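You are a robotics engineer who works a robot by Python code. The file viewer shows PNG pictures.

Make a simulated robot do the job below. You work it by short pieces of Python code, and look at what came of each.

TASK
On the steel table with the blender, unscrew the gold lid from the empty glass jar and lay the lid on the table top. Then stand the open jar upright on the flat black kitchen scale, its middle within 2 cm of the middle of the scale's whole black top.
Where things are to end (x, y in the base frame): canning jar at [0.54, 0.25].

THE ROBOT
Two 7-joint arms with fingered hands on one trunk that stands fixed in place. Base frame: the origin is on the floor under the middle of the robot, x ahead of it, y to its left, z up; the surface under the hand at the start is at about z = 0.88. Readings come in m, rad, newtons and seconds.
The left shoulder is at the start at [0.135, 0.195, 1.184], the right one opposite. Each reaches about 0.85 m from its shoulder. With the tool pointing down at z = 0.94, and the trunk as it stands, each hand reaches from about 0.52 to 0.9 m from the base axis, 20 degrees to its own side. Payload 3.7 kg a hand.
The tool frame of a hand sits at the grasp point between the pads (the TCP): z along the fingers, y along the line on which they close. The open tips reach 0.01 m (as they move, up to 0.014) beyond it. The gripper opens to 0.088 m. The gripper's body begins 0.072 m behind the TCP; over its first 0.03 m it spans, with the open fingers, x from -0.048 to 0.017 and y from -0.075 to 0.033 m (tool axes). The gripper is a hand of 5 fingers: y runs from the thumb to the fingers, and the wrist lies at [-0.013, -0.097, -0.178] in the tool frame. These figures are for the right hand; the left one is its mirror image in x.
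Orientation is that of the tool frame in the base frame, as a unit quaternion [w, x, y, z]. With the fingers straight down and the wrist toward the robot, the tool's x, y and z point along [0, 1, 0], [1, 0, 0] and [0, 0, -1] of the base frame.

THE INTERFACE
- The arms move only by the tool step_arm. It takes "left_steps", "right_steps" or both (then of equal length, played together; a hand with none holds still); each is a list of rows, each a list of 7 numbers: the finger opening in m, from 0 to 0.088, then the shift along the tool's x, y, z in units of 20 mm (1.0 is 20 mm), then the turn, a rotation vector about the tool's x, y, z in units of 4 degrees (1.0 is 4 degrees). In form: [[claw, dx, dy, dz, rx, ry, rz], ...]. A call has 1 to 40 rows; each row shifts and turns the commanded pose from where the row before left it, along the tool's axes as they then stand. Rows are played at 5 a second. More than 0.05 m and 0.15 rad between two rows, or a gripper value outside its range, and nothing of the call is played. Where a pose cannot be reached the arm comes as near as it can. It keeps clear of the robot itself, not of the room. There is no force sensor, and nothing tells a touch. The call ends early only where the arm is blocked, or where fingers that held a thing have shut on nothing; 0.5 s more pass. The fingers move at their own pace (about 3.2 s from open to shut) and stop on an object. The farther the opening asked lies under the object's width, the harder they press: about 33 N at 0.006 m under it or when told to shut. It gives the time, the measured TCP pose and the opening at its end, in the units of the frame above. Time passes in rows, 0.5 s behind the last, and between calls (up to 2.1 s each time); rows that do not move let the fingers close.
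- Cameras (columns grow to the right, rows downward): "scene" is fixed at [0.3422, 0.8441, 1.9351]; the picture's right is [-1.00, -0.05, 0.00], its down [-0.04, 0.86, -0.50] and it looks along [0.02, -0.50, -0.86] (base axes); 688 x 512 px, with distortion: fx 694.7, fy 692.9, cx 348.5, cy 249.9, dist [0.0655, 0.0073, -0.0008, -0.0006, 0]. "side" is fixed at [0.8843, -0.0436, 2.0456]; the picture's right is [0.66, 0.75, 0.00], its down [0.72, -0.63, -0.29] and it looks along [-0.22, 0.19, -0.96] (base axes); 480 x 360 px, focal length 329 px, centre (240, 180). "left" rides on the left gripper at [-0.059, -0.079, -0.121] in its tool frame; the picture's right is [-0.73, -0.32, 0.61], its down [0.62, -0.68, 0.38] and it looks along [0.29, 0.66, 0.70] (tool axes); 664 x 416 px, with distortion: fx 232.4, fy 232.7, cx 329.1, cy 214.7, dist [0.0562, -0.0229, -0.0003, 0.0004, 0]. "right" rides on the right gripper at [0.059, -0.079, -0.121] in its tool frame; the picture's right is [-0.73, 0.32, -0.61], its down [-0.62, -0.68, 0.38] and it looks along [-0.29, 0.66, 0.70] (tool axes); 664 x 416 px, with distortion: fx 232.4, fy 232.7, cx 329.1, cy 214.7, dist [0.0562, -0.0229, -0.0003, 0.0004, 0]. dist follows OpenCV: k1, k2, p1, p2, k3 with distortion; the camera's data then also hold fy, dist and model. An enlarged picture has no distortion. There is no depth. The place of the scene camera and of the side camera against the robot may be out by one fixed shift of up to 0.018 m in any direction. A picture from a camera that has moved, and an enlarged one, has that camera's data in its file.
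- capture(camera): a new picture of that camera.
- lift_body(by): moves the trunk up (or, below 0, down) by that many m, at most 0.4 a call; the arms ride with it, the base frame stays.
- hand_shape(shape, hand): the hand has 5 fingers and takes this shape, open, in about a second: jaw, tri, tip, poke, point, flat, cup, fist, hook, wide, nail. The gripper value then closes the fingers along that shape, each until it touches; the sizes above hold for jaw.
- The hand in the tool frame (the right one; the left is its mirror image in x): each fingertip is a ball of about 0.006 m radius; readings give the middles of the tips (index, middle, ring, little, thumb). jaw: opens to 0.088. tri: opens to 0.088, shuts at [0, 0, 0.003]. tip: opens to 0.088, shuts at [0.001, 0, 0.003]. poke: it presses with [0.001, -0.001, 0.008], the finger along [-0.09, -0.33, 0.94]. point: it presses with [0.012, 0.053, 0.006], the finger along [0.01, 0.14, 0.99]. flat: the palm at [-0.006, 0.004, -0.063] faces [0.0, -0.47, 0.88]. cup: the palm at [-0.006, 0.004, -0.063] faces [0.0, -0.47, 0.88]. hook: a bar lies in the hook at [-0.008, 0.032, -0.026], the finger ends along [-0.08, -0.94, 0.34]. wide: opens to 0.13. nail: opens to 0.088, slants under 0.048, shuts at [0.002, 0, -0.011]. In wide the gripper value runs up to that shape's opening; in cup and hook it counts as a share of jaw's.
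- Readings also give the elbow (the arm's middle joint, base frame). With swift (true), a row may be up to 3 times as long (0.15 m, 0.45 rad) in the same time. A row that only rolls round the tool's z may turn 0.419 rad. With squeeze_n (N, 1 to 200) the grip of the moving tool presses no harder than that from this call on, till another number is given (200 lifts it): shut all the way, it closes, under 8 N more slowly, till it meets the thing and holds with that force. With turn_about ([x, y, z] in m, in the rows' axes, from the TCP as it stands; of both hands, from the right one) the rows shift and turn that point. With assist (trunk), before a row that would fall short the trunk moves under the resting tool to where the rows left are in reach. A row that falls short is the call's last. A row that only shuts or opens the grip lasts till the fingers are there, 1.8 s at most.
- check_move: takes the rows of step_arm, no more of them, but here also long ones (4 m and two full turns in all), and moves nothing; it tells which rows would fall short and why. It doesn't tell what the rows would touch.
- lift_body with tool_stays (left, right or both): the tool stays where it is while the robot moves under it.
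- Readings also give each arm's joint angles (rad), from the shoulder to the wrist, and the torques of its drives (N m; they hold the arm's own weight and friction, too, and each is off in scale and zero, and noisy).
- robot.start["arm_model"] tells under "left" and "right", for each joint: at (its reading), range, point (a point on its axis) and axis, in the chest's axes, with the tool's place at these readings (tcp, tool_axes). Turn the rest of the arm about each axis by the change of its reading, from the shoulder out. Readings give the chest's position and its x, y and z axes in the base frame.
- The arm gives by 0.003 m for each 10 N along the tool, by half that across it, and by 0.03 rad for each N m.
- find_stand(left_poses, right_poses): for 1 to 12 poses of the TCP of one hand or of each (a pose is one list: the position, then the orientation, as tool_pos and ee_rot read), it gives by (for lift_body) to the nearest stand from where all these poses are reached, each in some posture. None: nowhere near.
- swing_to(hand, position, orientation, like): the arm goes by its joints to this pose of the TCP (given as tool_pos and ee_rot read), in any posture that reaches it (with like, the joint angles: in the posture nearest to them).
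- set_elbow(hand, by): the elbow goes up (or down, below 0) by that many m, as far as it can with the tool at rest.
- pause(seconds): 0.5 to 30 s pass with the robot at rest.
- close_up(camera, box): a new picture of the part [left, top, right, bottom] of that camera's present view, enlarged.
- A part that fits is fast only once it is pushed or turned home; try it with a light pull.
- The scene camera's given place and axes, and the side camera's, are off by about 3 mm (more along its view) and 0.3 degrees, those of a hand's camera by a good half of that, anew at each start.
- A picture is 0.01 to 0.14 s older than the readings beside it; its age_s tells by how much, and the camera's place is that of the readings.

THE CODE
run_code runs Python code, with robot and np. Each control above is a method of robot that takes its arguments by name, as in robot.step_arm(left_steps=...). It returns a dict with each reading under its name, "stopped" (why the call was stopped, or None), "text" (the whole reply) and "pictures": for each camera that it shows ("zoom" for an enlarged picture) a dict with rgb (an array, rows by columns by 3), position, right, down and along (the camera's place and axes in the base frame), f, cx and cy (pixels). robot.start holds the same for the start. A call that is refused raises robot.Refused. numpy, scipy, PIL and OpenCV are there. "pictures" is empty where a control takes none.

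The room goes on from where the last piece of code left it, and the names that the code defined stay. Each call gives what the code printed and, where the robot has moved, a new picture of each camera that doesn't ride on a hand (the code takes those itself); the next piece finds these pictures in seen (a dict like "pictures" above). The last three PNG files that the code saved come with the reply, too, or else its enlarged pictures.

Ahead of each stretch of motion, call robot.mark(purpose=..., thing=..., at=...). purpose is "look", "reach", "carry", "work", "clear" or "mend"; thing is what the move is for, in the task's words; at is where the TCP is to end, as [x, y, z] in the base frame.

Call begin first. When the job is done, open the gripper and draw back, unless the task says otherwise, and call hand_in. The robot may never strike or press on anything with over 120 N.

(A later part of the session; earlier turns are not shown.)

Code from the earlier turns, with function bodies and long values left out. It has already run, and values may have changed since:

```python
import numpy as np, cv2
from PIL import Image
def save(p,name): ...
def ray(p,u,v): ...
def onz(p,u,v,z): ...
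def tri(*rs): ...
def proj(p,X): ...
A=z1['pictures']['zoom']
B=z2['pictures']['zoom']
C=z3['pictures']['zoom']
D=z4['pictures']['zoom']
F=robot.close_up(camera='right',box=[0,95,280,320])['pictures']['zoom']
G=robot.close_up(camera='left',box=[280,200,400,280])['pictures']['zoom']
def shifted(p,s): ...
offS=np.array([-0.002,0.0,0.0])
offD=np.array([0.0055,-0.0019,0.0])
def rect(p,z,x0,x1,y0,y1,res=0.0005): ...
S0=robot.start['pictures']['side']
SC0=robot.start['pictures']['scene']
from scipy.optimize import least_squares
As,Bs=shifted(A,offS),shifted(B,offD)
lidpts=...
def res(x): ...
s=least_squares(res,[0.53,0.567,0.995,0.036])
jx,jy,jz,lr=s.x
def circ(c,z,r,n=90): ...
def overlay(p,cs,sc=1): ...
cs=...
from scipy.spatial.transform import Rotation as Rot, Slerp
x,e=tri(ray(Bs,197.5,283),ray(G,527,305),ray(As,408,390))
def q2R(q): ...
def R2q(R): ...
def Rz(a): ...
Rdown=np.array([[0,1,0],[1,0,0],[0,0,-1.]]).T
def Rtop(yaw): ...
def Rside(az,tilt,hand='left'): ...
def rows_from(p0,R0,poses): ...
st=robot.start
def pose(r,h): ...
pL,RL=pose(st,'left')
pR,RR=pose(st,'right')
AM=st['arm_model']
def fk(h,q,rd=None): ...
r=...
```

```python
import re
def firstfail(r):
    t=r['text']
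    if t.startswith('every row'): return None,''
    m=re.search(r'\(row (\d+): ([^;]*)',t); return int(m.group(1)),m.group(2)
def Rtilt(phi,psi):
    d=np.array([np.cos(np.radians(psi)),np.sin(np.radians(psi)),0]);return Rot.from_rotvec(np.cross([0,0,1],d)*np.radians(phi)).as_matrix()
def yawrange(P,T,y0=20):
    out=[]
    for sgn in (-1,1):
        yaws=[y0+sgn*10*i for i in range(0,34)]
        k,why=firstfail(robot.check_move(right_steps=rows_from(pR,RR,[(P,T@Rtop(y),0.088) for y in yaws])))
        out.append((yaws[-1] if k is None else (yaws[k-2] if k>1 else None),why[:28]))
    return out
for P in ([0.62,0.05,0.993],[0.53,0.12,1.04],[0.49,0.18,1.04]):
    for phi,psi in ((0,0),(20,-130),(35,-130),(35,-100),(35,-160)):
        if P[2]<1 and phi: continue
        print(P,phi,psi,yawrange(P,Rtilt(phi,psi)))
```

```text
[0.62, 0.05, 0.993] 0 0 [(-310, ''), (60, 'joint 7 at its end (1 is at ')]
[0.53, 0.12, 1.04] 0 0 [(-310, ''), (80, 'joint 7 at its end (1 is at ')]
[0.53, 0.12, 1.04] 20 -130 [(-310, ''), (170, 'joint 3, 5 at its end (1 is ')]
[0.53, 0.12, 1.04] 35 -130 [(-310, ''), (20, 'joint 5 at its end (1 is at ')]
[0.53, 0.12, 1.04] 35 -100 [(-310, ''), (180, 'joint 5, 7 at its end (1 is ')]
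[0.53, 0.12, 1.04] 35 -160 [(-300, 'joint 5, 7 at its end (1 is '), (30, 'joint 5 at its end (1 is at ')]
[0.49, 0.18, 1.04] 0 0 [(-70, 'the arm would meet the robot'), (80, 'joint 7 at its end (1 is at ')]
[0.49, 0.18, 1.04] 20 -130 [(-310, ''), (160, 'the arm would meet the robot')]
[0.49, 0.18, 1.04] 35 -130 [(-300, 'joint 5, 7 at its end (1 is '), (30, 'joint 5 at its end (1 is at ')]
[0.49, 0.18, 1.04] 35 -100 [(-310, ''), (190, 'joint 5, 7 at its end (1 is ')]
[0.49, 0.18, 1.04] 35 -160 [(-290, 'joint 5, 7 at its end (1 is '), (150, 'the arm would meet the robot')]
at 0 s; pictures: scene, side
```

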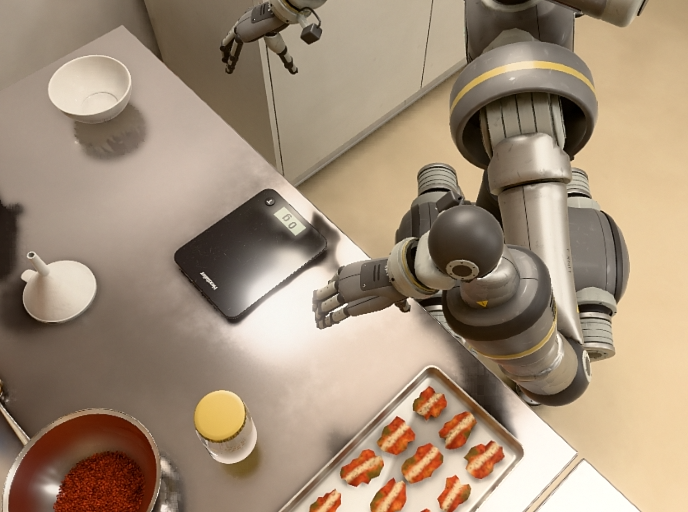

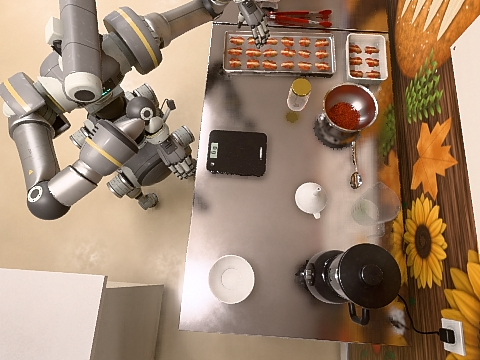

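```python
def yawrange2(P,y0=0):
    out=[]
    for sgn in (-1,1):
        yaws=[y0+sgn*10*i for i in range(0,40)]
        r=robot.check_move(right_steps=rows_from(pR,RR,[(P,Rtop(y),0.088) for y in yaws]))
        k,why=firstfail(r)
        out.append((yaws[-1] if k is None else (yaws[k-2] if k>1 else None),why[:38]))
    return out
for P in ([0.62,0.05,0.993],[0.59,0.08,0.993],[0.61,0.10,0.993],[0.58,0.06,0.993],[0.53,0.12,1.04],[0.53,0.15,1.04]):
    print(P,yawrange2(P))
def ik(h,q,p,R,rd=None,it=40):
    q=np.array(q,float);rg=np.array(AM[h]['range'])
    for _ in range(it):
        p0,R0,pts,ax=fk(h,q,rd)
        e=np.r_[p-p0,0.3*Rot.from_matrix(R@R0.T).as_rotvec()]
        if np.linalg.norm(e)<1e-5:break
        J=np.vstack([np.cross(ax,p0-pts).T,0.3*ax.T])
        W=np.ones(7)
        for k in range(3):
            dq=(W[:,None]*J.T)@np.linalg.solve((J*W)@J.T+1e-5*np.eye(6),e)
            bad=((q+dq<rg[:,0]+0.03)&(dq<0))|((q+dq>rg[:,1]-0.03)&(dq>0))
            if not bad.any():break
            W[bad]=1e-4
        q=np.clip(q+np.clip(dq,-0.1,0.1),rg[:,0],rg[:,1])
    return q,np.linalg.norm(e)
def lin(p0,R0,p1,R1,n):
    s=Slerp([0,1],Rot.from_matrix([R0,R1]));return [(np.array(p0)+(np.array(p1)-p0)*t,s(t).as_matrix()) for t in np.arange(1,n+1)/n]
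q=st['right_joint angles'];P=np.array([0.59,0.08,0.993])
for p,R in lin(pR,RR,P,Rtop(0),10): q,e=ik('right',q,p,R)
for y in range(0,-361,-5):
    q,e=ik('right',q,P,Rtop(y))
    if y%30==0: print(y,np.round(q,2),round(e,4),fk('right',q)[2][3],fk('right',q)[2][5])
q=st['left_joint angles'];p0,R0=pL,RL
for p1,R1 in (([jx-0.08,jy,0.98],Rside(0,20)),([jx,jy,0.945],Rside(0,20)),([0.54,0.3,1.0],Rside(-45,20)),([0.59,0.08,0.945],Rside(-70,20)),([0.5385,0.248,0.963],Rside(-55,20))):
    for i,(p,R) in enumerate(lin(p0,R0,p1,R1,20)):
        q,e=ik('left',q,p,R)
        if i%10==9: print(p,np.round(q,2),round(e,4),fk('left',q)[2][3],fk('left',q)[2][5])
    p0,R0=np.array(p1),R1
```

```text
[0.62, 0.05, 0.993] [(-310, 'joint 3, 7 at its end (1 is at the sho'), (60, 'joint 7 at its end (1 is at the should')]
[0.59, 0.08, 0.993] [(-300, 'joint 3, 7 at its end (1 is at the sho'), (70, 'joint 7 at its end (1 is at the should')]
[0.61, 0.1, 0.993] [(-110, 'joint 2, 6 at its end (1 is at the sho'), (60, 'joint 7 at its end (1 is at the should')]
[0.58, 0.06, 0.993] [(-300, 'joint 3, 7 at its end (1 is at the sho'), (70, 'joint 7 at its end (1 is at the should')]
[0.53, 0.12, 1.04] [(-390, ''), (80, 'joint 7 at its end (1 is at the should')]
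[0.53, 0.15, 1.04] [(-90, "the arm would meet the robot's body"), (80, 'joint 7 at its end (1 is at the should')]
0 [ 1.9   0.22 -1.65  1.8  -2.2   1.51 -1.52] 0.0 [ 0.4659 -0.2391  1.1939] [0.4931 0.0674 1.1708]
-30 [ 1.88  0.07 -1.63  1.64 -2.13  1.83 -1.11] 0.0 [ 0.469  -0.1891  1.1874] [0.4998 0.1176 1.1708]
-60 [ 1.94 -0.07 -1.71  1.39 -1.87  1.96 -0.7 ] 0.0 [ 0.464  -0.1416  1.2065] [0.5307 0.1576 1.1708]
-90 [ 2.04 -0.21 -1.89  1.09 -1.46  1.95 -0.35] 0.0 [ 0.4515 -0.0985  1.2305] [0.5774 0.1769 1.1708]
-120 [ 2.05 -0.31 -2.06  0.8  -1.08  1.98 -0.06] 0.0 [ 0.441  -0.0686  1.2293] [0.6276 0.1702 1.1708]
-150 [ 2.04 -0.33 -2.21  0.6  -0.71  1.97  0.3 ] 0.0 [ 0.4397 -0.0628  1.2204] [0.6676 0.1393 1.1708]
-180 [ 2.04 -0.21 -2.16  0.69 -0.52  1.81  0.77] 0.0 [ 0.453  -0.1013  1.2254] [0.6869 0.0926 1.1708]
-210 [ 2.11 -0.03 -2.15  0.97 -0.38  1.45  1.22] 0.0 [ 0.4609 -0.1602  1.2488] [0.6802 0.0425 1.1708]
-240 [ 2.21  0.12 -2.21  1.27 -0.3   1.01  1.61] 0.0 [ 0.4544 -0.21    1.2809] [0.6494 0.0024 1.1708]
-270 [ 2.37  0.15 -2.36  1.54 -0.23  0.54  2.02] 0.0 [ 0.4358 -0.225   1.3262] [ 0.6026 -0.0169  1.1708]
-300 [ 2.55  0.03 -2.53  1.75 -0.34  0.13  2.7 ] 0.0 [ 0.407  -0.1869  1.3779] [ 0.5525 -0.0102  1.1708]
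-330 [ 2.65 -0.1  -2.54  1.84  1.21 -0.28  1.72] 0.0 [ 0.3856 -0.1438  1.3991] [0.5124 0.0206 1.1708]
-360 [ 2.67 -0.22 -2.49  1.8   1.51 -0.61  1.98] 0.0 [ 0.3741 -0.1033  1.3988] [0.4931 0.0674 1.1708]
[0.3971 0.5208 1.0725] [ 0.03  0.6   1.25  2.27  1.1  -1.51  0.56] 0.0 [0.0757 0.4064 0.932 ] [0.2263 0.5087 1.1813]
[0.4507 0.5678 0.98  ] [ 0.36  0.06  1.1   2.19  0.46 -1.06  0.96] 0.0 [0.1698 0.2407 0.8549] [0.2793 0.4709 1.029 ]
[0.4907 0.5678 0.9625] [ 0.43  0.04  1.03  2.09  0.38 -0.98  0.94] 0.0 [0.1942 0.2343 0.8576] [0.3193 0.4709 1.0115]
[0.5307 0.5678 0.945 ] [ 0.49  0.03  0.98  1.97  0.3  -0.89  0.93] 0.0 [0.2181 0.23   0.8624] [0.3593 0.4709 0.994 ]
[0.5353 0.4339 0.9725] [ 0.33 -0.    0.83  2.22  0.58 -1.09  0.86] 0.0 [0.1695 0.2159 0.8524] [0.34   0.41   1.0215]
[0.54 0.3  1.  ] [ 0.29 -0.    0.63  2.36  0.75 -1.27  0.83] 0.0 [0.1597 0.2116 0.8513] [0.3503 0.3527 1.049 ]
[0.565  0.19   0.9725] [ 0.28 -0.11  0.38  2.3   0.7  -1.21  0.72] 0.0 [0.1588 0.1708 0.8517] [0.3912 0.2825 1.0215]
[0.59  0.08  0.945] [ 0.31 -0.18  0.16  2.14  0.67 -1.14  0.61] 0.0 [0.1722 0.1408 0.8566] [0.4404 0.2079 0.994 ]
[0.5642 0.164  0.954 ] [ 0.25 -0.11  0.33  2.26  0.75 -1.18  0.65] 0.0 [0.1502 0.1699 0.8513] [0.3992 0.2713 1.003 ]
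[0.5385 0.248  0.963 ] [ 0.21 -0.03  0.53  2.3   0.86 -1.2   0.69] 0.0 [0.133  0.2018 0.85  ] [0.3609 0.3328 1.012 ]
at 0 s; pictures: scene, side
```

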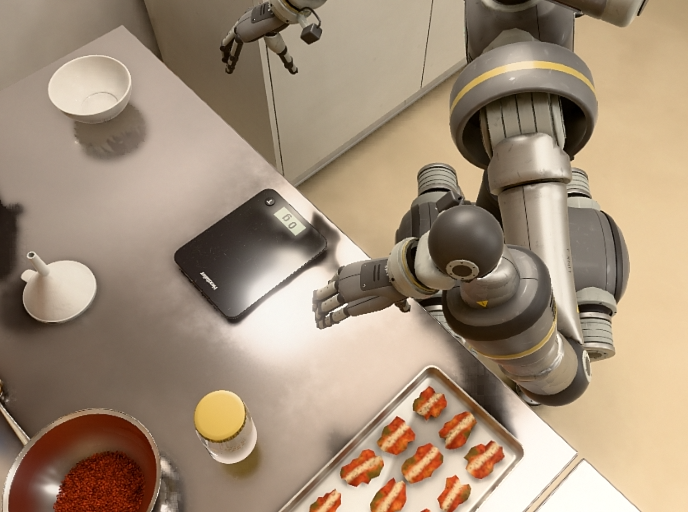

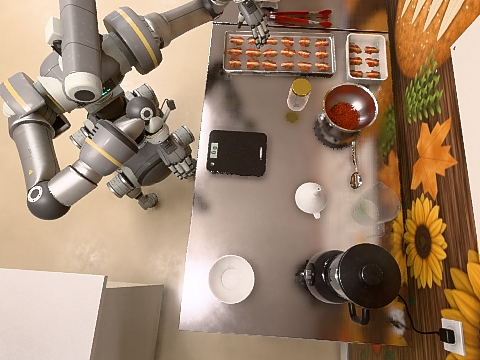

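```python
def axdist(p,u,v,c):
    o,d=ray(p,u,v);n=np.array([-d[1],d[0]]);n/=np.linalg.norm(n);t=((np.array(c)-o[:2])@d[:2])/(d[:2]@d[:2])
    return round(float((o[:2]-np.array(c))@n),4),round(float(o[2]+t*d[2]),3)
for p,pts in ((G,[(330,83),(380,117),(440,157),(235,272),(290,296),(350,321)]),(Bs,[(184,140),(171,188),(294,168),(274,220)]),(As,[(440,185),(468,255),(210,308),(262,388)])):
    print([axdist(p,*q,(jx,jy)) for q in pts])
def ik_el(h,q0,p,R,ez,rd=None):
    rg=np.array(AM[h]['range'])
    def f(q):
        p0,R0,pts,ax=fk(h,q,rd)
        return np.r_[p-p0,0.3*Rot.from_matrix(R@R0.T).as_rotvec(),0.05*(pts[3][2]-ez)]
    s=least_squares(f,np.clip(q0,rg[:,0]+0.02,rg[:,1]-0.02),bounds=(rg[:,0]+0.01,rg[:,1]-0.01));return s.x,np.linalg.norm(s.fun[:6])
TILT=17
for az in (10,0,-10):
    Rg=Rside(az,TILT);fw=Rz(az)[:,0]
    pg=np.array([jx,jy,0.938])+0.005*fw;pp=pg-0.085*Rg[:,2]
    q,e=ik_el('left',st['left_joint angles'],pp,Rg,1.06);print('az',az,np.round(q,2),e,fk('left',q)[2][3])
    q0=np.array(st['left_joint angles'])
    print(np.array([fk('left',q0+(q-q0)*t)[0] for t in np.linspace(0,1,7)]))
    p0,R0=pp,Rg
    for p1,R1 in ((pg,Rg),([0.56,0.3,0.99],Rside(-30,TILT)),([0.60,0.06,0.938],Rside(-60,TILT)),([0.5385,0.248,0.956],Rside(-45,TILT))):
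        for i,(p,R) in enumerate(lin(p0,R0,p1,R1,20)): q,e=ik('left',q,p,R)
        print(p,np.round(q,2),round(e,4),fk('left',q)[2][3],fk('left',q)[2][5])
        p0,R0=np.array(p1),R1
save(robot.close_up(camera='scene',box=[300,180,520,345])['pictures']['zoom'],'a.png')
save(robot.close_up(camera='scene',box=[205,0,335,90])['pictures']['zoom'],'b.png')
save(robot.close_up(camera='side',box=[110,80,230,190])['pictures']['zoom'],'c.png')
```

```text
[(-0.039, 0.966), (-0.0386, 0.932), (-0.0385, 0.887), (0.038, 0.963), (0.0381, 0.93), (0.0379, 0.89)]
[(0.0378, 0.954), (0.038, 0.892), (-0.039, 0.959), (-0.0388, 0.889)]
[(-0.0384, 0.965), (-0.0383, 0.891), (0.038, 0.973), (0.0386, 0.88)]
az 10 [-0.67  0.95  0.59  2.22 -0.36 -1.06  2.99] 1.2085882167014022e-09 [0.0016 0.4755 1.06  ]
[[0.3432 0.4741 1.1645]
 [0.3913 0.5028 1.123 ]
 [0.4263 0.5387 1.0803]
 [0.4471 0.5716 1.0435]
 [0.4572 0.5897 1.0148]
 [0.4602 0.5847 0.9901]
 [0.4556 0.5546 0.9629]]
[0.5356 0.5687 0.938 ] [-0.24  1.06  0.23  1.96 -0.35 -1.06  2.99] 0.0 [0.0815 0.4894 1.0348] [0.3814 0.4431 0.9779]
[0.56 0.3  0.99] [ 0.    1.18 -0.14  2.38 -0.29 -0.94  2.8 ] 0.0 [0.1258 0.5016 1.051 ] [0.3611 0.3029 1.0299]
[0.6   0.06  0.938] [ 0.6   0.72 -0.78  2.14 -0.19 -0.71  2.34] 0.0 [0.2357 0.3994 0.9396] [0.4293 0.1619 0.9779]
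[0.5385 0.248  0.956 ] [-0.07  1.16 -0.18  2.35 -0.41 -0.66  2.81] 0.0 [0.1132 0.4978 1.0439] [0.3472 0.3023 0.9959]
az 0 [-0.72  0.87  0.71  2.14 -0.32 -0.72  2.9 ] 4.35955968503785e-12 [-0.0225  0.4627  1.06  ]
[[0.3432 0.4741 1.1645]
 [0.3968 0.5075 1.1283]
 [0.4345 0.5501 1.0907]
 [0.4552 0.5882 1.058 ]
 [0.4636 0.6079 1.0305]
 [0.4638 0.6011 1.0015]
 [0.4544 0.5678 0.9629]]
[0.5357 0.5678 0.938 ] [-0.37  1.05  0.36  1.94 -0.35 -0.8   2.97] 0.0 [0.0612 0.4898 1.0446] [0.362  0.4709 0.9779]
[0.56 0.3  0.99] [-0.    1.18 -0.13  2.38 -0.29 -0.94  2.8 ] 0.0 [0.1251 0.5009 1.0494] [0.3611 0.3029 1.0299]
[0.6   0.06  0.938] [ 0.6   0.72 -0.78  2.14 -0.19 -0.71  2.33] 0.0 [0.2354 0.3991 0.9392] [0.4293 0.1619 0.9779]
[0.5385 0.248  0.956 ] [-0.07  1.15 -0.18  2.35 -0.41 -0.66  2.8 ] 0.0 [0.1125 0.4972 1.0429] [0.3472 0.3023 0.9959]
az -10 [-0.74  0.84  0.79  2.02 -0.2  -0.39  2.76] 4.414652575662289e-10 [-0.0301  0.4581  1.06  ]
[[0.3432 0.4741 1.1645]
 [0.4031 0.5105 1.1352]
 [0.4448 0.5585 1.1038]
 [0.4666 0.6012 1.0749]
 [0.4739 0.623  1.0471]
 [0.4711 0.6158 1.0127]
 [0.4556 0.581  0.9629]]
[0.5356 0.5669 0.938 ] [-0.4   0.98  0.47  1.88 -0.27 -0.51  2.8 ] 0.0 [0.0448 0.4793 1.0328] [0.3477 0.5017 0.9779]
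[0.56 0.3  0.99] [-0.02  1.08 -0.07  2.38 -0.25 -0.91  2.68] 0.0 [0.1143 0.4882 1.0246] [0.3612 0.3029 1.0299]
[0.6   0.06  0.938] [ 0.57  0.7  -0.73  2.14 -0.17 -0.71  2.28] 0.0 [0.2299 0.3932 0.9323] [0.4293 0.1619 0.9779]
[0.5385 0.248  0.956 ] [-0.1   1.08 -0.12  2.35 -0.34 -0.63  2.69] 0.0 [0.1021 0.4876 1.0257] [0.3472 0.3023 0.9959]
at 0 s; pictures: a.png, b.png, c.png
```

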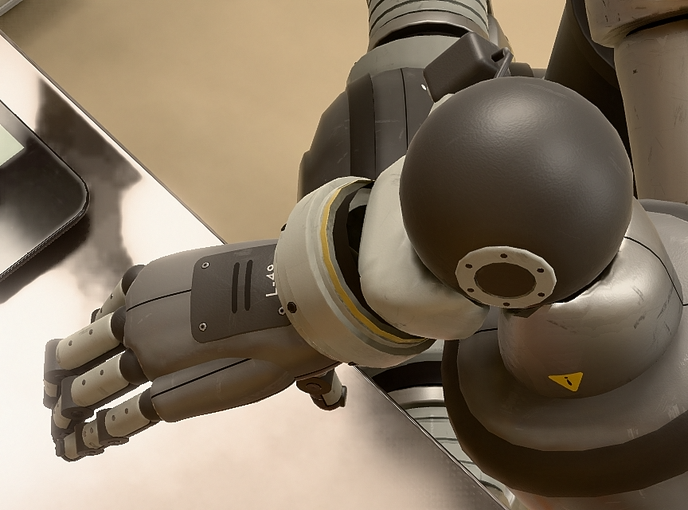

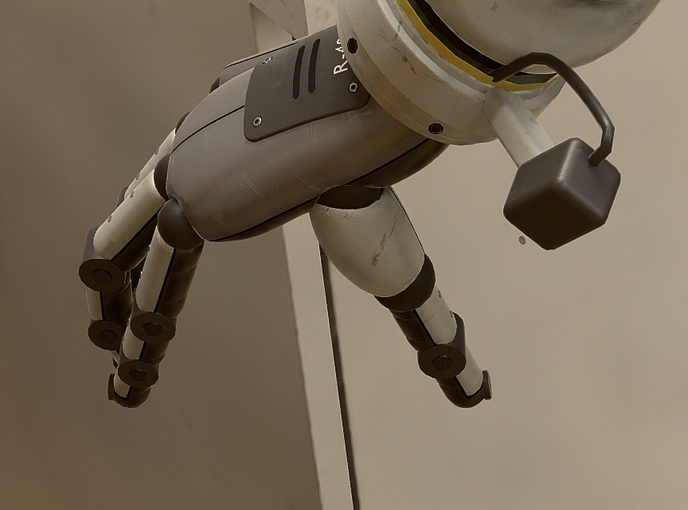

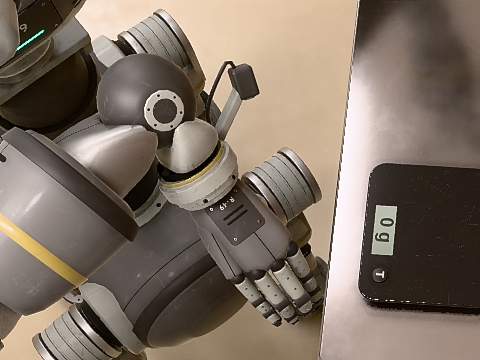

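```python
Hz=robot.close_up(camera='scene',box=[205,0,335,90])['pictures']['zoom'];Hs=shifted(Hz,offS)
def ontoolx(p,u,v,pt,Rt,x):
    o,d=ray(p,u,v);o=Rt.T@(o-pt);d=Rt.T@d;return o+d*(x-o[0])/d[0]
for n,q,x in (('iMCP',(180,225),0.008),('iPIP',(153,323),0.007),('iDIP',(140,368),0.006),('iTip',(131,391),0.005),('mPIP',(105,262),-0.007),('mDIP',(107,325),-0.008),('tBase',(345,200),0.002),('tMCP',(405,285),0.001),('tIP',(442,348),0),('tTip',(468,388),0)):
    print(n,ontoolx(Hs,*q,pR,RR,x))
SCs,S0s=shifted(SC0,offS),shifted(S0,offD)
print('tray corner',tri(ray(SCs,433,366),ray(S0s,225,70)))
# pot rim
pp_=[(SCs,[(85,409),(161,470),(3,500),(140,427),(30,440)]),(S0s,[(323,106),(378,108),(350,84),(350,131)])]
s=least_squares(lambda x:[np.linalg.norm(onz(p,*q,x[2])[:2]-x[:2])-x[3] for p,pts in pp_ for q in pts],[0.69,0.67,0.97,0.1]);print('pot',s.x)
pp_=[(SCs,[(48,90),(131,85),(90,55),(90,116)]),(S0s,[(208,279),(255,279),(231,255),(231,303)])]
s=least_squares(lambda x:[np.linalg.norm(onz(p,*q,x[2])[:2]-x[:2])-x[3] for p,pts in pp_ for q in pts],[0.86,-0.07,0.93,0.08]);print('bowl',s.x)
handpts=np.array([[-0.012,0.08,-0.005],[0.048,0.08,-0.02],[0.03,0.08,-0.005],[0,-0.078,-0.005],[0.048,0.02,-0.06],[0.048,-0.05,-0.11],[-0.059,-0.079,-0.121]])
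AZ=-6
Rg=Rside(AZ,TILT);fw=Rz(AZ)[:,0]
pg=np.array([jx,jy,0.938])+0.004*fw
pp=pg-0.105*fw+[0,0,0.05]
for ez in (1.06,1.03,1.0):
    q,e=ik_el('left',st['left_joint angles'],pp,Rg,ez);print(ez,np.round(q,2),e,fk('left',q)[2][3])
    q0=np.array(st['left_joint angles'])
    for t in np.linspace(0,1,9)[3:]:
        p,R,pts,_=fk('left',q0+(q-q0)*t);H=p+handpts@R.T
        print('  ',p,'minz %.3f jar gap %.3f'%(H[:,2].min(),np.linalg.norm(H[:,:2]-[jx,jy],axis=1).min()-0.0385))
    for p,R in lin(pp,Rg,pg,Rg,10): q,e=ik('left',q,p,R)
    print('  grasp',np.round(q,2),fk('left',q)[2][3:6])
```

```text
iMCP [ 0.008   0.0237 -0.0683]
iPIP [ 0.007   0.0371 -0.0294]
iDIP [ 0.006   0.0439 -0.0101]
iTip [0.005  0.0483 0.0005]
mPIP [-0.007   0.0516 -0.039 ]
mDIP [-0.008   0.0552 -0.0131]
tBase [ 0.002  -0.0229 -0.0739]
tMCP [ 0.001  -0.037  -0.0417]
tIP [ 0.     -0.0456 -0.0164]
tTip [ 0.     -0.0522 -0.0004]
tray corner (array([0.2298, 0.4455, 0.891 ]), [np.float64(0.0041033607078473115), np.float64(0.004103360707847288)])
pot [0.702  0.6575 0.97   0.0991]
bowl [ 0.8705 -0.0642  0.9495  0.0754]
1.06 [-0.78  0.76  0.89  2.14 -0.07 -0.49  2.63] 3.7238451351478346e-09 [-0.054   0.4415  1.06  ]
   [0.4381 0.5564 1.0928] minz 1.087 jar gap 0.030
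   [0.4496 0.5843 1.0719] minz 1.064 jar gap 0.065
   [0.453  0.6029 1.0534] minz 1.043 jar gap 0.062
   [0.4504 0.6087 1.0352] minz 1.016 jar gap 0.057
   [0.443  0.6002 1.0144] minz 0.985 jar gap 0.067
   [0.4302 0.5784 0.988 ] minz 0.948 jar gap 0.091
  grasp [-0.32  0.91  0.46  1.91 -0.23 -0.59  2.69] [[0.0456 0.4662 1.01  ]
 [0.1432 0.4905 0.9884]
 [0.3518 0.4892 0.9779]]
1.03 [-0.67  0.69  0.89  2.14  0.1  -0.49  2.38] 5.656019033449101e-09 [-0.0521  0.4255  1.03  ]
   [0.4362 0.5469 1.0927] minz 1.088 jar gap 0.019
   [0.4484 0.5727 1.0703] minz 1.064 jar gap 0.050
   [0.4521 0.5916 1.0498] minz 1.038 jar gap 0.073
   [0.4495 0.5998 1.0306] minz 1.010 jar gap 0.065
   [0.4421 0.5955 1.0106] minz 0.980 jar gap 0.072
   [0.4302 0.5784 0.988 ] minz 0.948 jar gap 0.091
  grasp [-0.22  0.78  0.5   1.91 -0.09 -0.57  2.41] [[0.0472 0.4394 0.9734]
 [0.1443 0.4711 0.962 ]
 [0.3518 0.4892 0.9779]]
1.0 [-0.56  0.62  0.89  2.14  0.26 -0.51  2.13] 5.890501425799818e-12 [-0.0458  0.4078  1.    ]
   [0.4329 0.538  1.0931] minz 1.088 jar gap 0.010
   [0.4457 0.5618 1.0697] minz 1.064 jar gap 0.036
   [0.4502 0.5803 1.0479] minz 1.035 jar gap 0.063
   [0.4481 0.5905 1.0275] minz 1.006 jar gap 0.075
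   [0.4411 0.5902 1.0079] minz 0.977 jar gap 0.078
   [0.4302 0.5784 0.988 ] minz 0.948 jar gap 0.091
  grasp [-0.13  0.66  0.54  1.91  0.04 -0.56  2.14] [[0.0548 0.4125 0.9431]
 [0.1498 0.4516 0.94  ]
 [0.3518 0.4892 0.9779]]
at 0 s; pictures: 065_zoom.png
```

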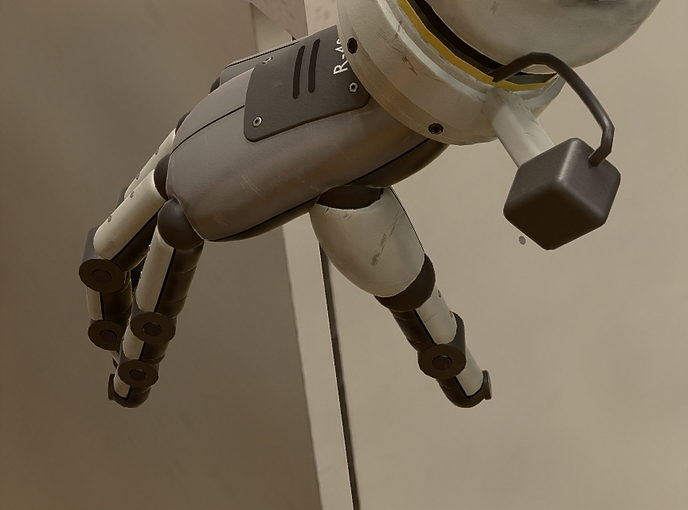

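```python
pg=np.array([jx,jy,0.938])+0.007*fw
pp=pg-0.10*fw+[0,0,0.04]
q,e=ik_el('left',st['left_joint angles'],pp,Rg,1.06);print(q)
robot.mark(purpose='reach',thing='glass jar',at=[float(a) for a in pg])
r=robot.hand_shape(shape='wide',hand='left')
r=robot.swing_to(hand='left',position=[float(a) for a in pp],orientation=[float(a) for a in R2q(Rg)],like=[float(a) for a in q])
print(r['text']);print(pp,R2q(Rg))
L=robot.capture(camera='left')['pictures']['left']
JR=0.0383
def jarcs(c,zb=0.879): return [(circ(c,zb+0.1166,lr),(0,255,0)),(circ(c,zb+0.1036,0.035),(0,0,255)),(circ(c,zb+0.003,JR),(255,0,0)),(circ(c,zb+0.088,JR),(0,255,255))]
Image.fromarray(overlay(L,jarcs((jx,jy)),2)).save('l.png')
```

```text
[-0.7683  0.79    0.8474  2.1162 -0.1495 -0.4938  2.7103]
clock: 4.4
left_tool_pos: [0.4373, 0.5767, 0.9775]
left_ee_rot: [0.593, 0.045, 0.803, -0.03]
left_width: 0.1297
left_shape: wide
left_fingertips: [[-0.0055, 0.07, -0.0123], [0.0087, 0.0709, -0.0112], [0.0231, 0.0708, -0.0142], [0.038, 0.0641, -0.0305], [-0.0007, -0.0712, -0.0125]]
left_joint angles: [-0.766, 0.787, 0.843, 2.114, -0.152, -0.489, 2.704]
left_joint torques: [-0.54, 6.77, 6.63, 1.86, -0.17, 0.13, -0.16]
left_elbow: [-0.0461, 0.4436, 1.0597]
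right_tool_pos: [0.5186, 0.0492, 1.1238]
right_ee_rot: [-0.001, 0.707, 0.707, -0.001]
right_width: 0.0879
right_shape: jaw
right_fingertips: [[0.0043, 0.0497, 0.0012], [-0.009, 0.0506, 0.0023], [-0.0227, 0.0498, -0.0002], [-0.0359, 0.0482, -0.0159], [0.0001, -0.0494, 0.0008]]
right_joint angles: [2.107, 0.312, -1.436, 2.037, -1.909, 1.742, -1.473]
right_joint torques: [10.08, 2.83, 7.49, 0.06, -0.81, -0.11, 0.09]
right_elbow: [0.4509, -0.269, 1.2668]
trunk travel left (down, up): [-0.204, 0.211]
chest position: [0.1146, -0.0, 1.1896]
chest axes: [[0.9588, 0.0, -0.284], [0.0, 1.0, 0.0], [0.284, 0.0, 0.9588]]
[0.4382 0.5775 0.978 ] [np.float64(0.5940076027949109), np.float64(0.042070617482852894), np.float64(0.8027552027274442), np.float64(-0.031130619339724108)]
at 4 s; pictures: scene, side, l.png
```

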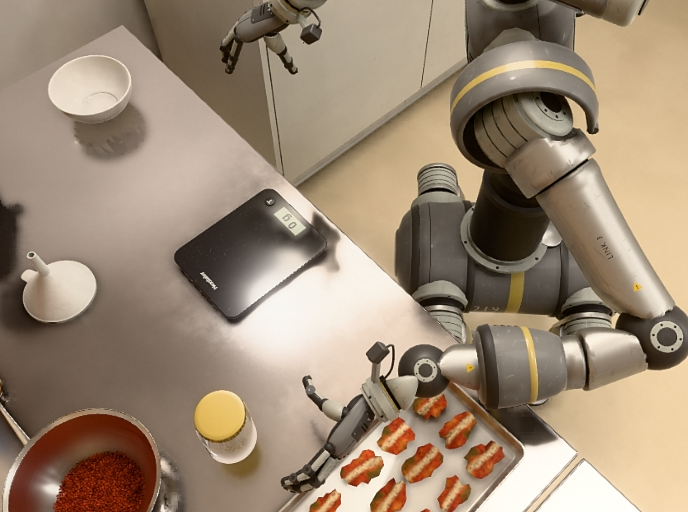

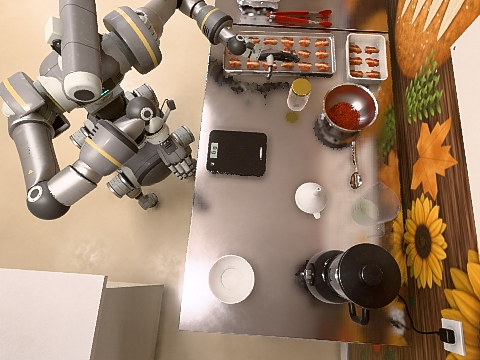

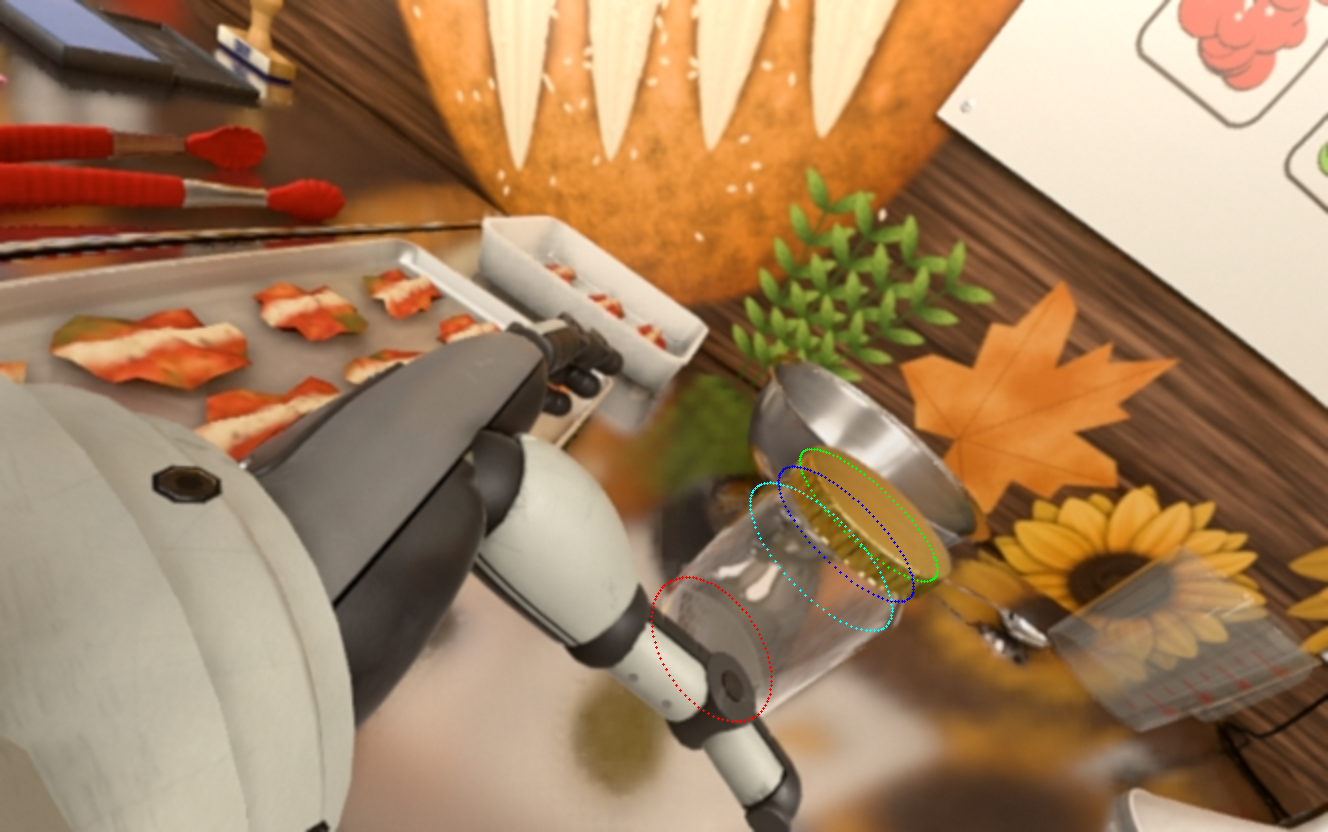

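```python
rd=r
G2=robot.close_up(camera='left',box=[310,210,500,375])['pictures']['zoom']
print({a:b for a,b in G2.items() if a!='rgb'})
Image.fromarray(overlay(G2,jarcs((jx,jy)),2)).save('l.png')
T1=robot.close_up(camera='scene',box=[300,310,570,512])['pictures']['zoom'];save(T1,'a.png')
T2=robot.close_up(camera='side',box=[190,0,310,90])['pictures']['zoom'];Image.fromarray(overlay(T2,[],2)).save('b.png')
```

```text
{'position': array([0.3323, 0.5091, 1.069 ]), 'right': array([ 0.7537, -0.4091,  0.5143]), 'down': array([ 0.1084, -0.6946, -0.7113]), 'along': array([ 0.6482,  0.5918, -0.4792]), 'f': 597.0, 'cx': 142.0, 'cy': 12.0, 'age_s': 0.023}
at 4 s; pictures: l.png, a.png, b.png
```

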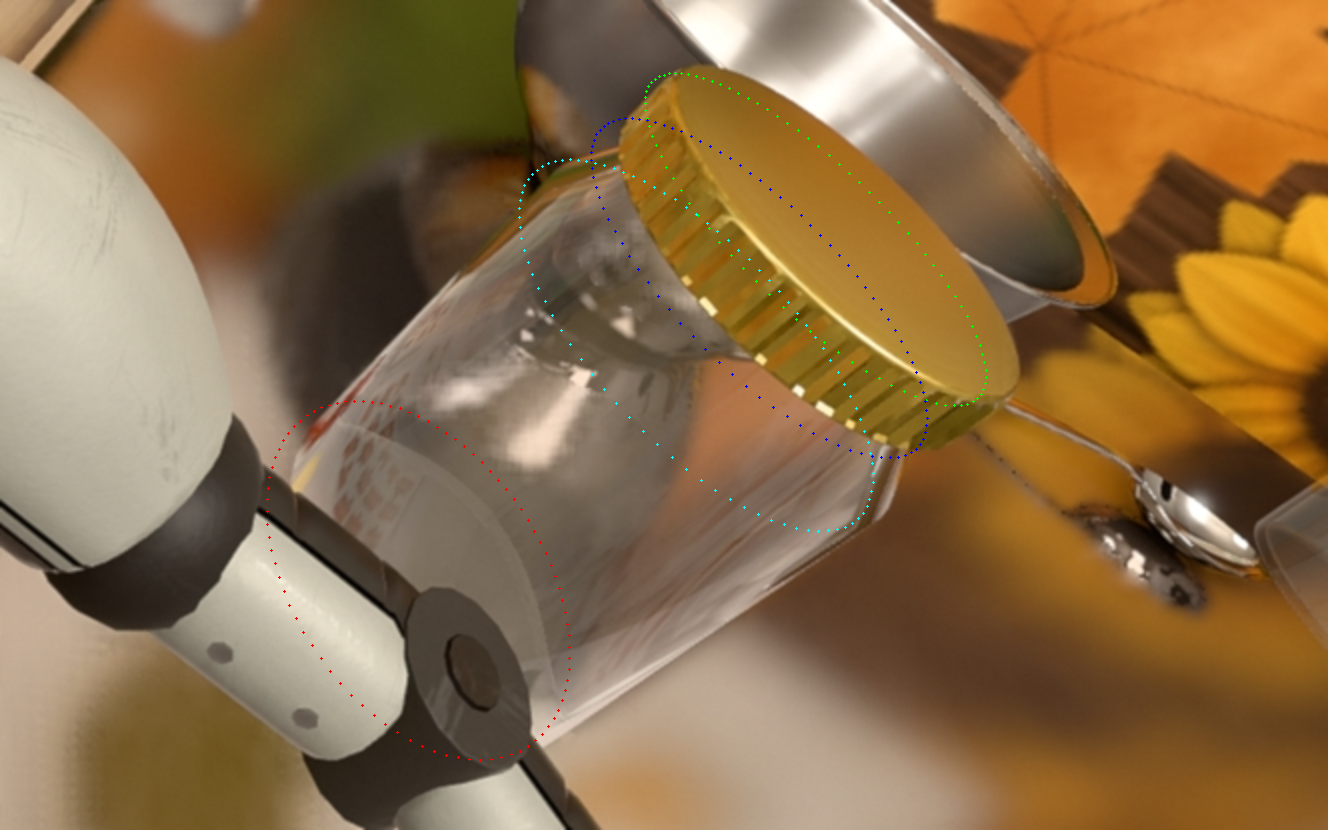

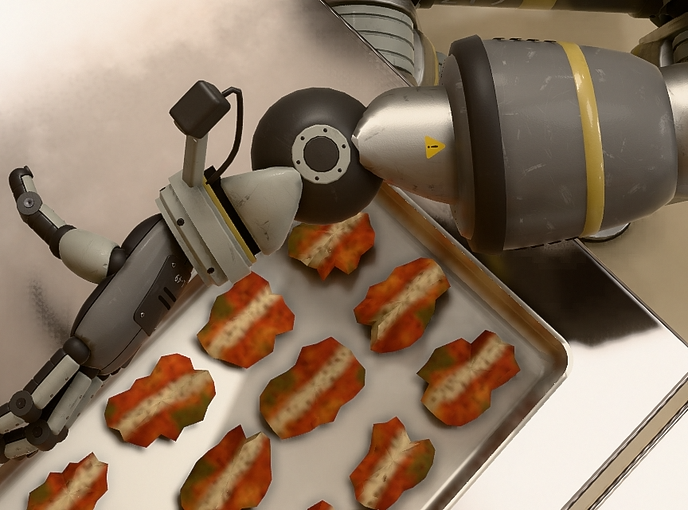

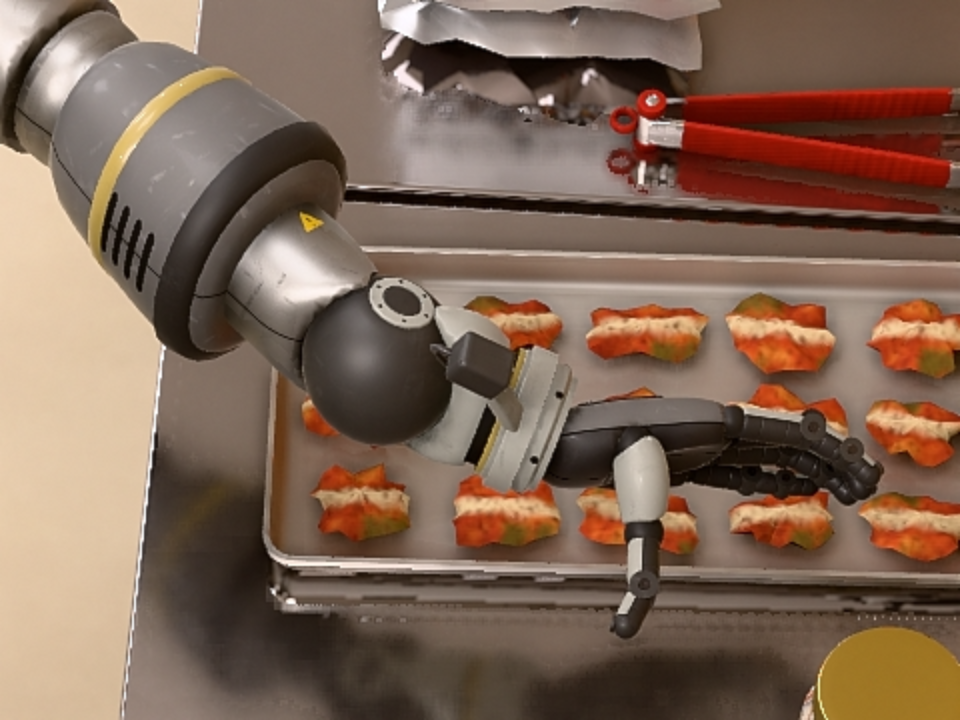

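```python
g2pts=[(336,43),(349,33),(400,52),(480,126),(509,180),(495,200),(450,181),(400,143),(365,105),(345,70)]
s=least_squares(lambda x:[np.linalg.norm(onz(G2,*q,x[2])[:2]-x[:2])-lr for q in g2pts],[jx,jy,jz]);print(s.x,np.round(s.fun,4))
print([axdist(G2,*q,(jx,jy)) for q in [(230,135),(152,222),(430,266),(280,367)]])
pl,Rl=pose(rd,'left')
T1s,T2s=shifted(T1,offS),shifted(T2,offD)
th=pl+Rl@np.array(rd['left_fingertips'][4]);wr=pl+Rl@np.array([0.013,-0.097,-0.178])
print('thumb',th,proj(T1s,th),proj(T2s,th)*2,tri(ray(T1s,21,178),ray(T2s,624/2,624/2)))
print('wrist',wr,fk('left',rd['left_joint angles'],rd)[2][5],proj(T1s,wr),proj(T2s,wr)*2,tri(ray(T1s,319,156),ray(T2s,379/2,366/2)))
print('fk tcp',fk('left',rd['left_joint angles'],rd)[0],pl)
print('forearm r',105/T1['f']*((np.array([0.17,0.49,1.03])-T1['position'])@T1['along']))
print('food',tri(ray(T1s,246,320),ray(T2s,506/2,510/2)),tri(ray(T1s,161,400),ray(T2s,640/2,520/2)))
print('thumb in left cam',proj(L,th),'start',proj(st['pictures']['left'],pL+RL@np.array(st['left_fingertips'][4])),proj(st['pictures']['right'],pR+RR@np.array(st['right_fingertips'][4])))
G3=robot.close_up(camera='left',box=[220,130,450,416])['pictures']['zoom']
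Image.fromarray(overlay(G3,[(pl+np.array(rd['left_fingertips'])@Rl.T,(0,255,0))],2)).save('l.png')
```

```text
[0.5301 0.5654 1.0006] [ 0.     -0.0006  0.0005  0.0003 -0.0005 -0.0002 -0.0003  0.0007  0.0008
 -0.0008]
[(0.0357, 0.941), (0.0341, 0.88), (-0.04, 0.967), (-0.0397, 0.89)]
thumb [0.4179 0.5072 0.9815] [[ 17.885  176.7972]] [[625.7147 624.1353]] (array([0.4165, 0.5074, 0.98  ]), [np.float64(0.00026377620876884007), np.float64(0.00026377620876890664)])
wrist [0.2539 0.4988 1.017 ] [0.2544 0.4991 1.0164] [[314.9755 154.2415]] [[380.7893 360.167 ]] (array([0.252 , 0.4984, 1.0121]), [np.float64(0.0008754138698340081), np.float64(0.0008754138698339849)])
fk tcp [0.4375 0.5768 0.9765] [0.4373 0.5767 0.9775]
forearm r 0.05686269883852691
food (array([0.2839, 0.5559, 0.8859]), [np.float64(0.0010763529621244724), np.float64(0.0010763529621245172)]) (array([0.3328, 0.6047, 0.8841]), [np.float64(0.0013413032856922698), np.float64(0.001341303285692183)])
thumb in left cam [[379.478  395.2843]] start [[373.9265 337.7426]] [[285.6128 336.4696]]
at 4 s; pictures: l.png
```

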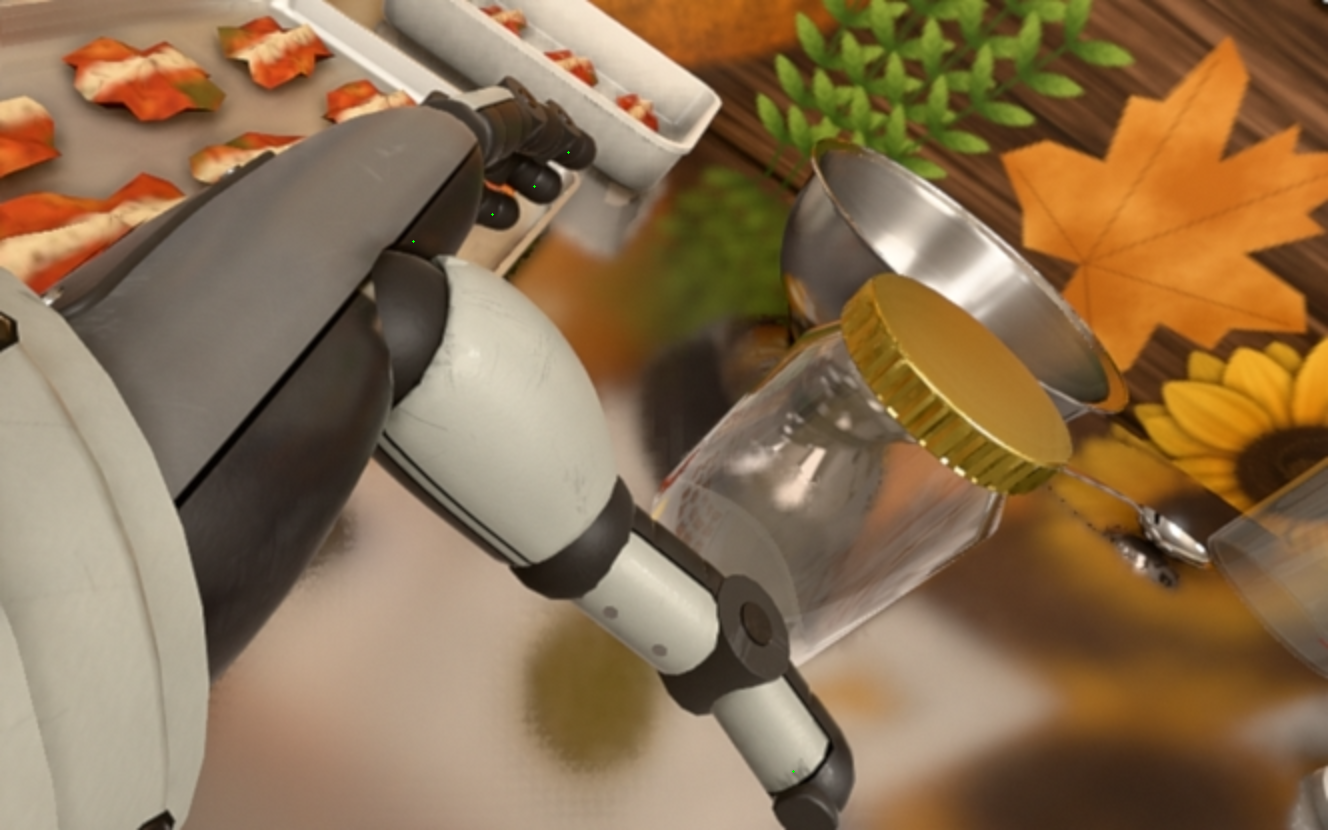

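```python
jx,jy,jz,TZ=0.531,0.5662,0.998,0.881
cmd={'left':(pp.copy(),Rg.copy()),'right':(pR.copy(),RR.copy())}
def ease(n):
    t=np.arange(1,n+1)/n;return 0.5*t+0.5*(3*t**2-2*t**3)
def seg(p0,R0,p1,R1,n,w0,w1=None):
    w1=w0 if w1 is None else w1
    s=Slerp([0,1],Rot.from_matrix([R0,R1]));p0=np.array(p0,float);p1=np.array(p1,float)
    return [(p0+(p1-p0)*t,s(min(t,1)).as_matrix(),w0+(w1-w0)*t) for t in ease(n)]
def brief(r):
    print('t',r['clock'],'stopped',r['stopped'],'chest',r['chest position'])
    for h in ('left','right'):
        p,R=pose(r,h)
        print(' ',h,p,'err mm',np.round((p-cmd[h][0])*1000,1),'deg',np.round(np.degrees(Rot.from_matrix(R@cmd[h][1].T).as_rotvec()),1),'w',r[h+'_width'],'elbow',r[h+'_elbow'],'\n     q',r[h+'_joint angles'],'tau',r[h+'_joint torques'])
def play(left=None,right=None,check=False,**kw):
    global rd
    a={}
    if left: a['left_steps']=rows_from(*cmd['left'],left)
    if right: a['right_steps']=rows_from(*cmd['right'],right)
    if check: return robot.check_move(**a)
    rd=robot.step_arm(**a,**kw)
    if left: cmd['left']=(np.array(left[-1][0]),left[-1][1])
    if right: cmd['right']=(np.array(right[-1][0]),right[-1][1])
    brief(rd);return rd
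pg=np.array([jx,jy,TZ+0.06])+0.007*fw
path=seg(pp,Rg,pg,Rg,8,0.13,0.106)
robot.mark(purpose='reach',thing='glass jar',at=[float(a) for a in pg])
r=play(left=path[:4])
if r['left_elbow'][2]>1.025 and r['stopped'] is None:
    r=play(left=path[4:])
    L=robot.capture(camera='left')['pictures']['left'];Image.fromarray(overlay(L,jarcs((jx,jy),TZ),2)).save('l.png')
```

```text
t 5.6 stopped None chest [0.115, -0.0, 1.1894]
  left [0.4884 0.5704 0.9573] err mm [ 0.3 -1.1 -2.2] deg [ 0.3  0.1 -0.2] w 0.1198 elbow [0.0021, 0.4477, 1.013] 
     q [-0.48, 0.803, 0.66, 2.021, -0.101, -0.545, 2.531] tau [1.31, 9.1, 6.02, 2.49, -0.37, 0.29, -0.05]
  right [0.5187 0.0492 1.1238] err mm [ 0.1  0.  -0.2] deg [0. 0. 0.] w 0.0879 elbow [0.4509, -0.269, 1.2668] 
     q [2.107, 0.312, -1.436, 2.037, -1.909, 1.744, -1.471] tau [9.9, 2.75, 7.48, -0.16, -0.79, -0.13, 0.05]
at 6 s; pictures: scene, side
```

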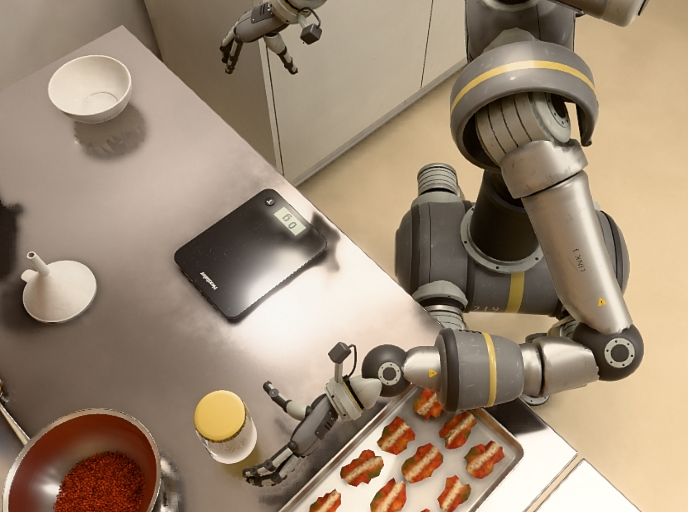

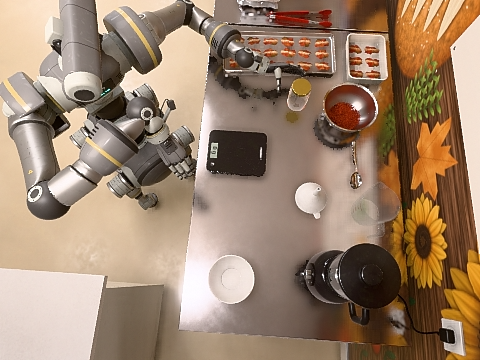

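```python
def swing(h,p,R,ez,go=True):
    global rd
    q0=np.array(rd[h+'_joint angles']);q,e=ik_el(h,q0,np.array(p),R,ez,rd)
    print('q',np.round(q,2),'e',round(e,5))
    for t in np.linspace(0,1,7):
        p_,R_,pts,_=fk(h,q0+(q-q0)*t,rd);print('   ',p_,'elbow',pts[3],'lean',round(np.degrees(np.arccos(min(1,R_[2]@R[2]))),1))
    if go:
        rd=robot.swing_to(hand=h,position=[float(a) for a in p],orientation=[float(a) for a in R2q(R)],like=[float(a) for a in q])
        cmd[h]=(np.array(p,float),R);brief(rd)
    return q
q0=np.array(rd['left_joint angles']);q=swing('left',pg,Rg,1.01,go=False)
dev=np.linalg.norm(fk('left',(q0+q)/2,rd)[0]-(fk('left',q0,rd)[0]+pg)/2);print('dev',dev)
if dev<0.005:
    swing('left',pg,Rg,1.01)
    L=robot.capture(camera='left')['pictures']['left'];Image.fromarray(overlay(L,jarcs((jx,jy),TZ),2)).save('l.png')
    save(robot.close_up(camera='scene',box=[170,340,380,500])['pictures']['zoom'],'a.png')
```

```text
q [-0.31  0.92  0.45  1.91 -0.22 -0.61  2.68] e 0.0
    [0.4874 0.572  0.9566] elbow [-0.0003  0.4473  1.0106] lean 0.5
    [0.4963 0.5704 0.9529] elbow [0.008  0.4508 1.0096] lean 0.5
    [0.5051 0.5691 0.9497] elbow [0.0163 0.4543 1.0089] lean 0.5
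    [0.5137 0.5678 0.9469] elbow [0.0245 0.4577 1.0086] lean 0.5
    [0.522  0.5668 0.9445] elbow [0.0326 0.461  1.0087] lean 0.5
    [0.5301 0.566  0.9426] elbow [0.0406 0.4642 1.0092] lean 0.5
    [0.538  0.5655 0.941 ] elbow [0.0485 0.4673 1.01  ] lean 0.4
dev 0.002269600556231929
q [-0.31  0.92  0.45  1.91 -0.22 -0.61  2.68] e 0.0
    [0.4874 0.572  0.9566] elbow [-0.0003  0.4473  1.0106] lean 0.5
    [0.4963 0.5704 0.9529] elbow [0.008  0.4508 1.0096] lean 0.5
    [0.5051 0.5691 0.9497] elbow [0.0163 0.4543 1.0089] lean 0.5
    [0.5137 0.5678 0.9469] elbow [0.0245 0.4577 1.0086] lean 0.5
    [0.522  0.5668 0.9445] elbow [0.0326 0.461  1.0087] lean 0.5
    [0.5301 0.566  0.9426] elbow [0.0406 0.4642 1.0092] lean 0.5
    [0.538  0.5655 0.941 ] elbow [0.0485 0.4673 1.01  ] lean 0.4
t 6.7 stopped None chest [0.1157, -0.0003, 1.1886]
  left [0.5373 0.565  0.9412] err mm [-0.7 -0.5  0.2] deg [-0.1  0.  -0.2] w 0.1197 elbow [0.0508, 0.4555, 0.9924] 
     q [-0.264, 0.855, 0.471, 1.915, -0.154, -0.588, 2.552] tau [3.39, 12.81, 6.24, 2.74, -0.19, 0.22, -0.08]
  right [0.5185 0.0491 1.1239] err mm [-0.1 -0.1 -0.1] deg [0. 0. 0.] w 0.0879 elbow [0.4524, -0.2712, 1.2696] 
     q [2.112, 0.312, -1.431, 2.039, -1.906, 1.747, -1.471] tau [9.87, 1.4, 7.91, 0.17, -0.79, -0.04, 0.11]
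at 7 s; pictures: scene, side, l.png, a.png
```

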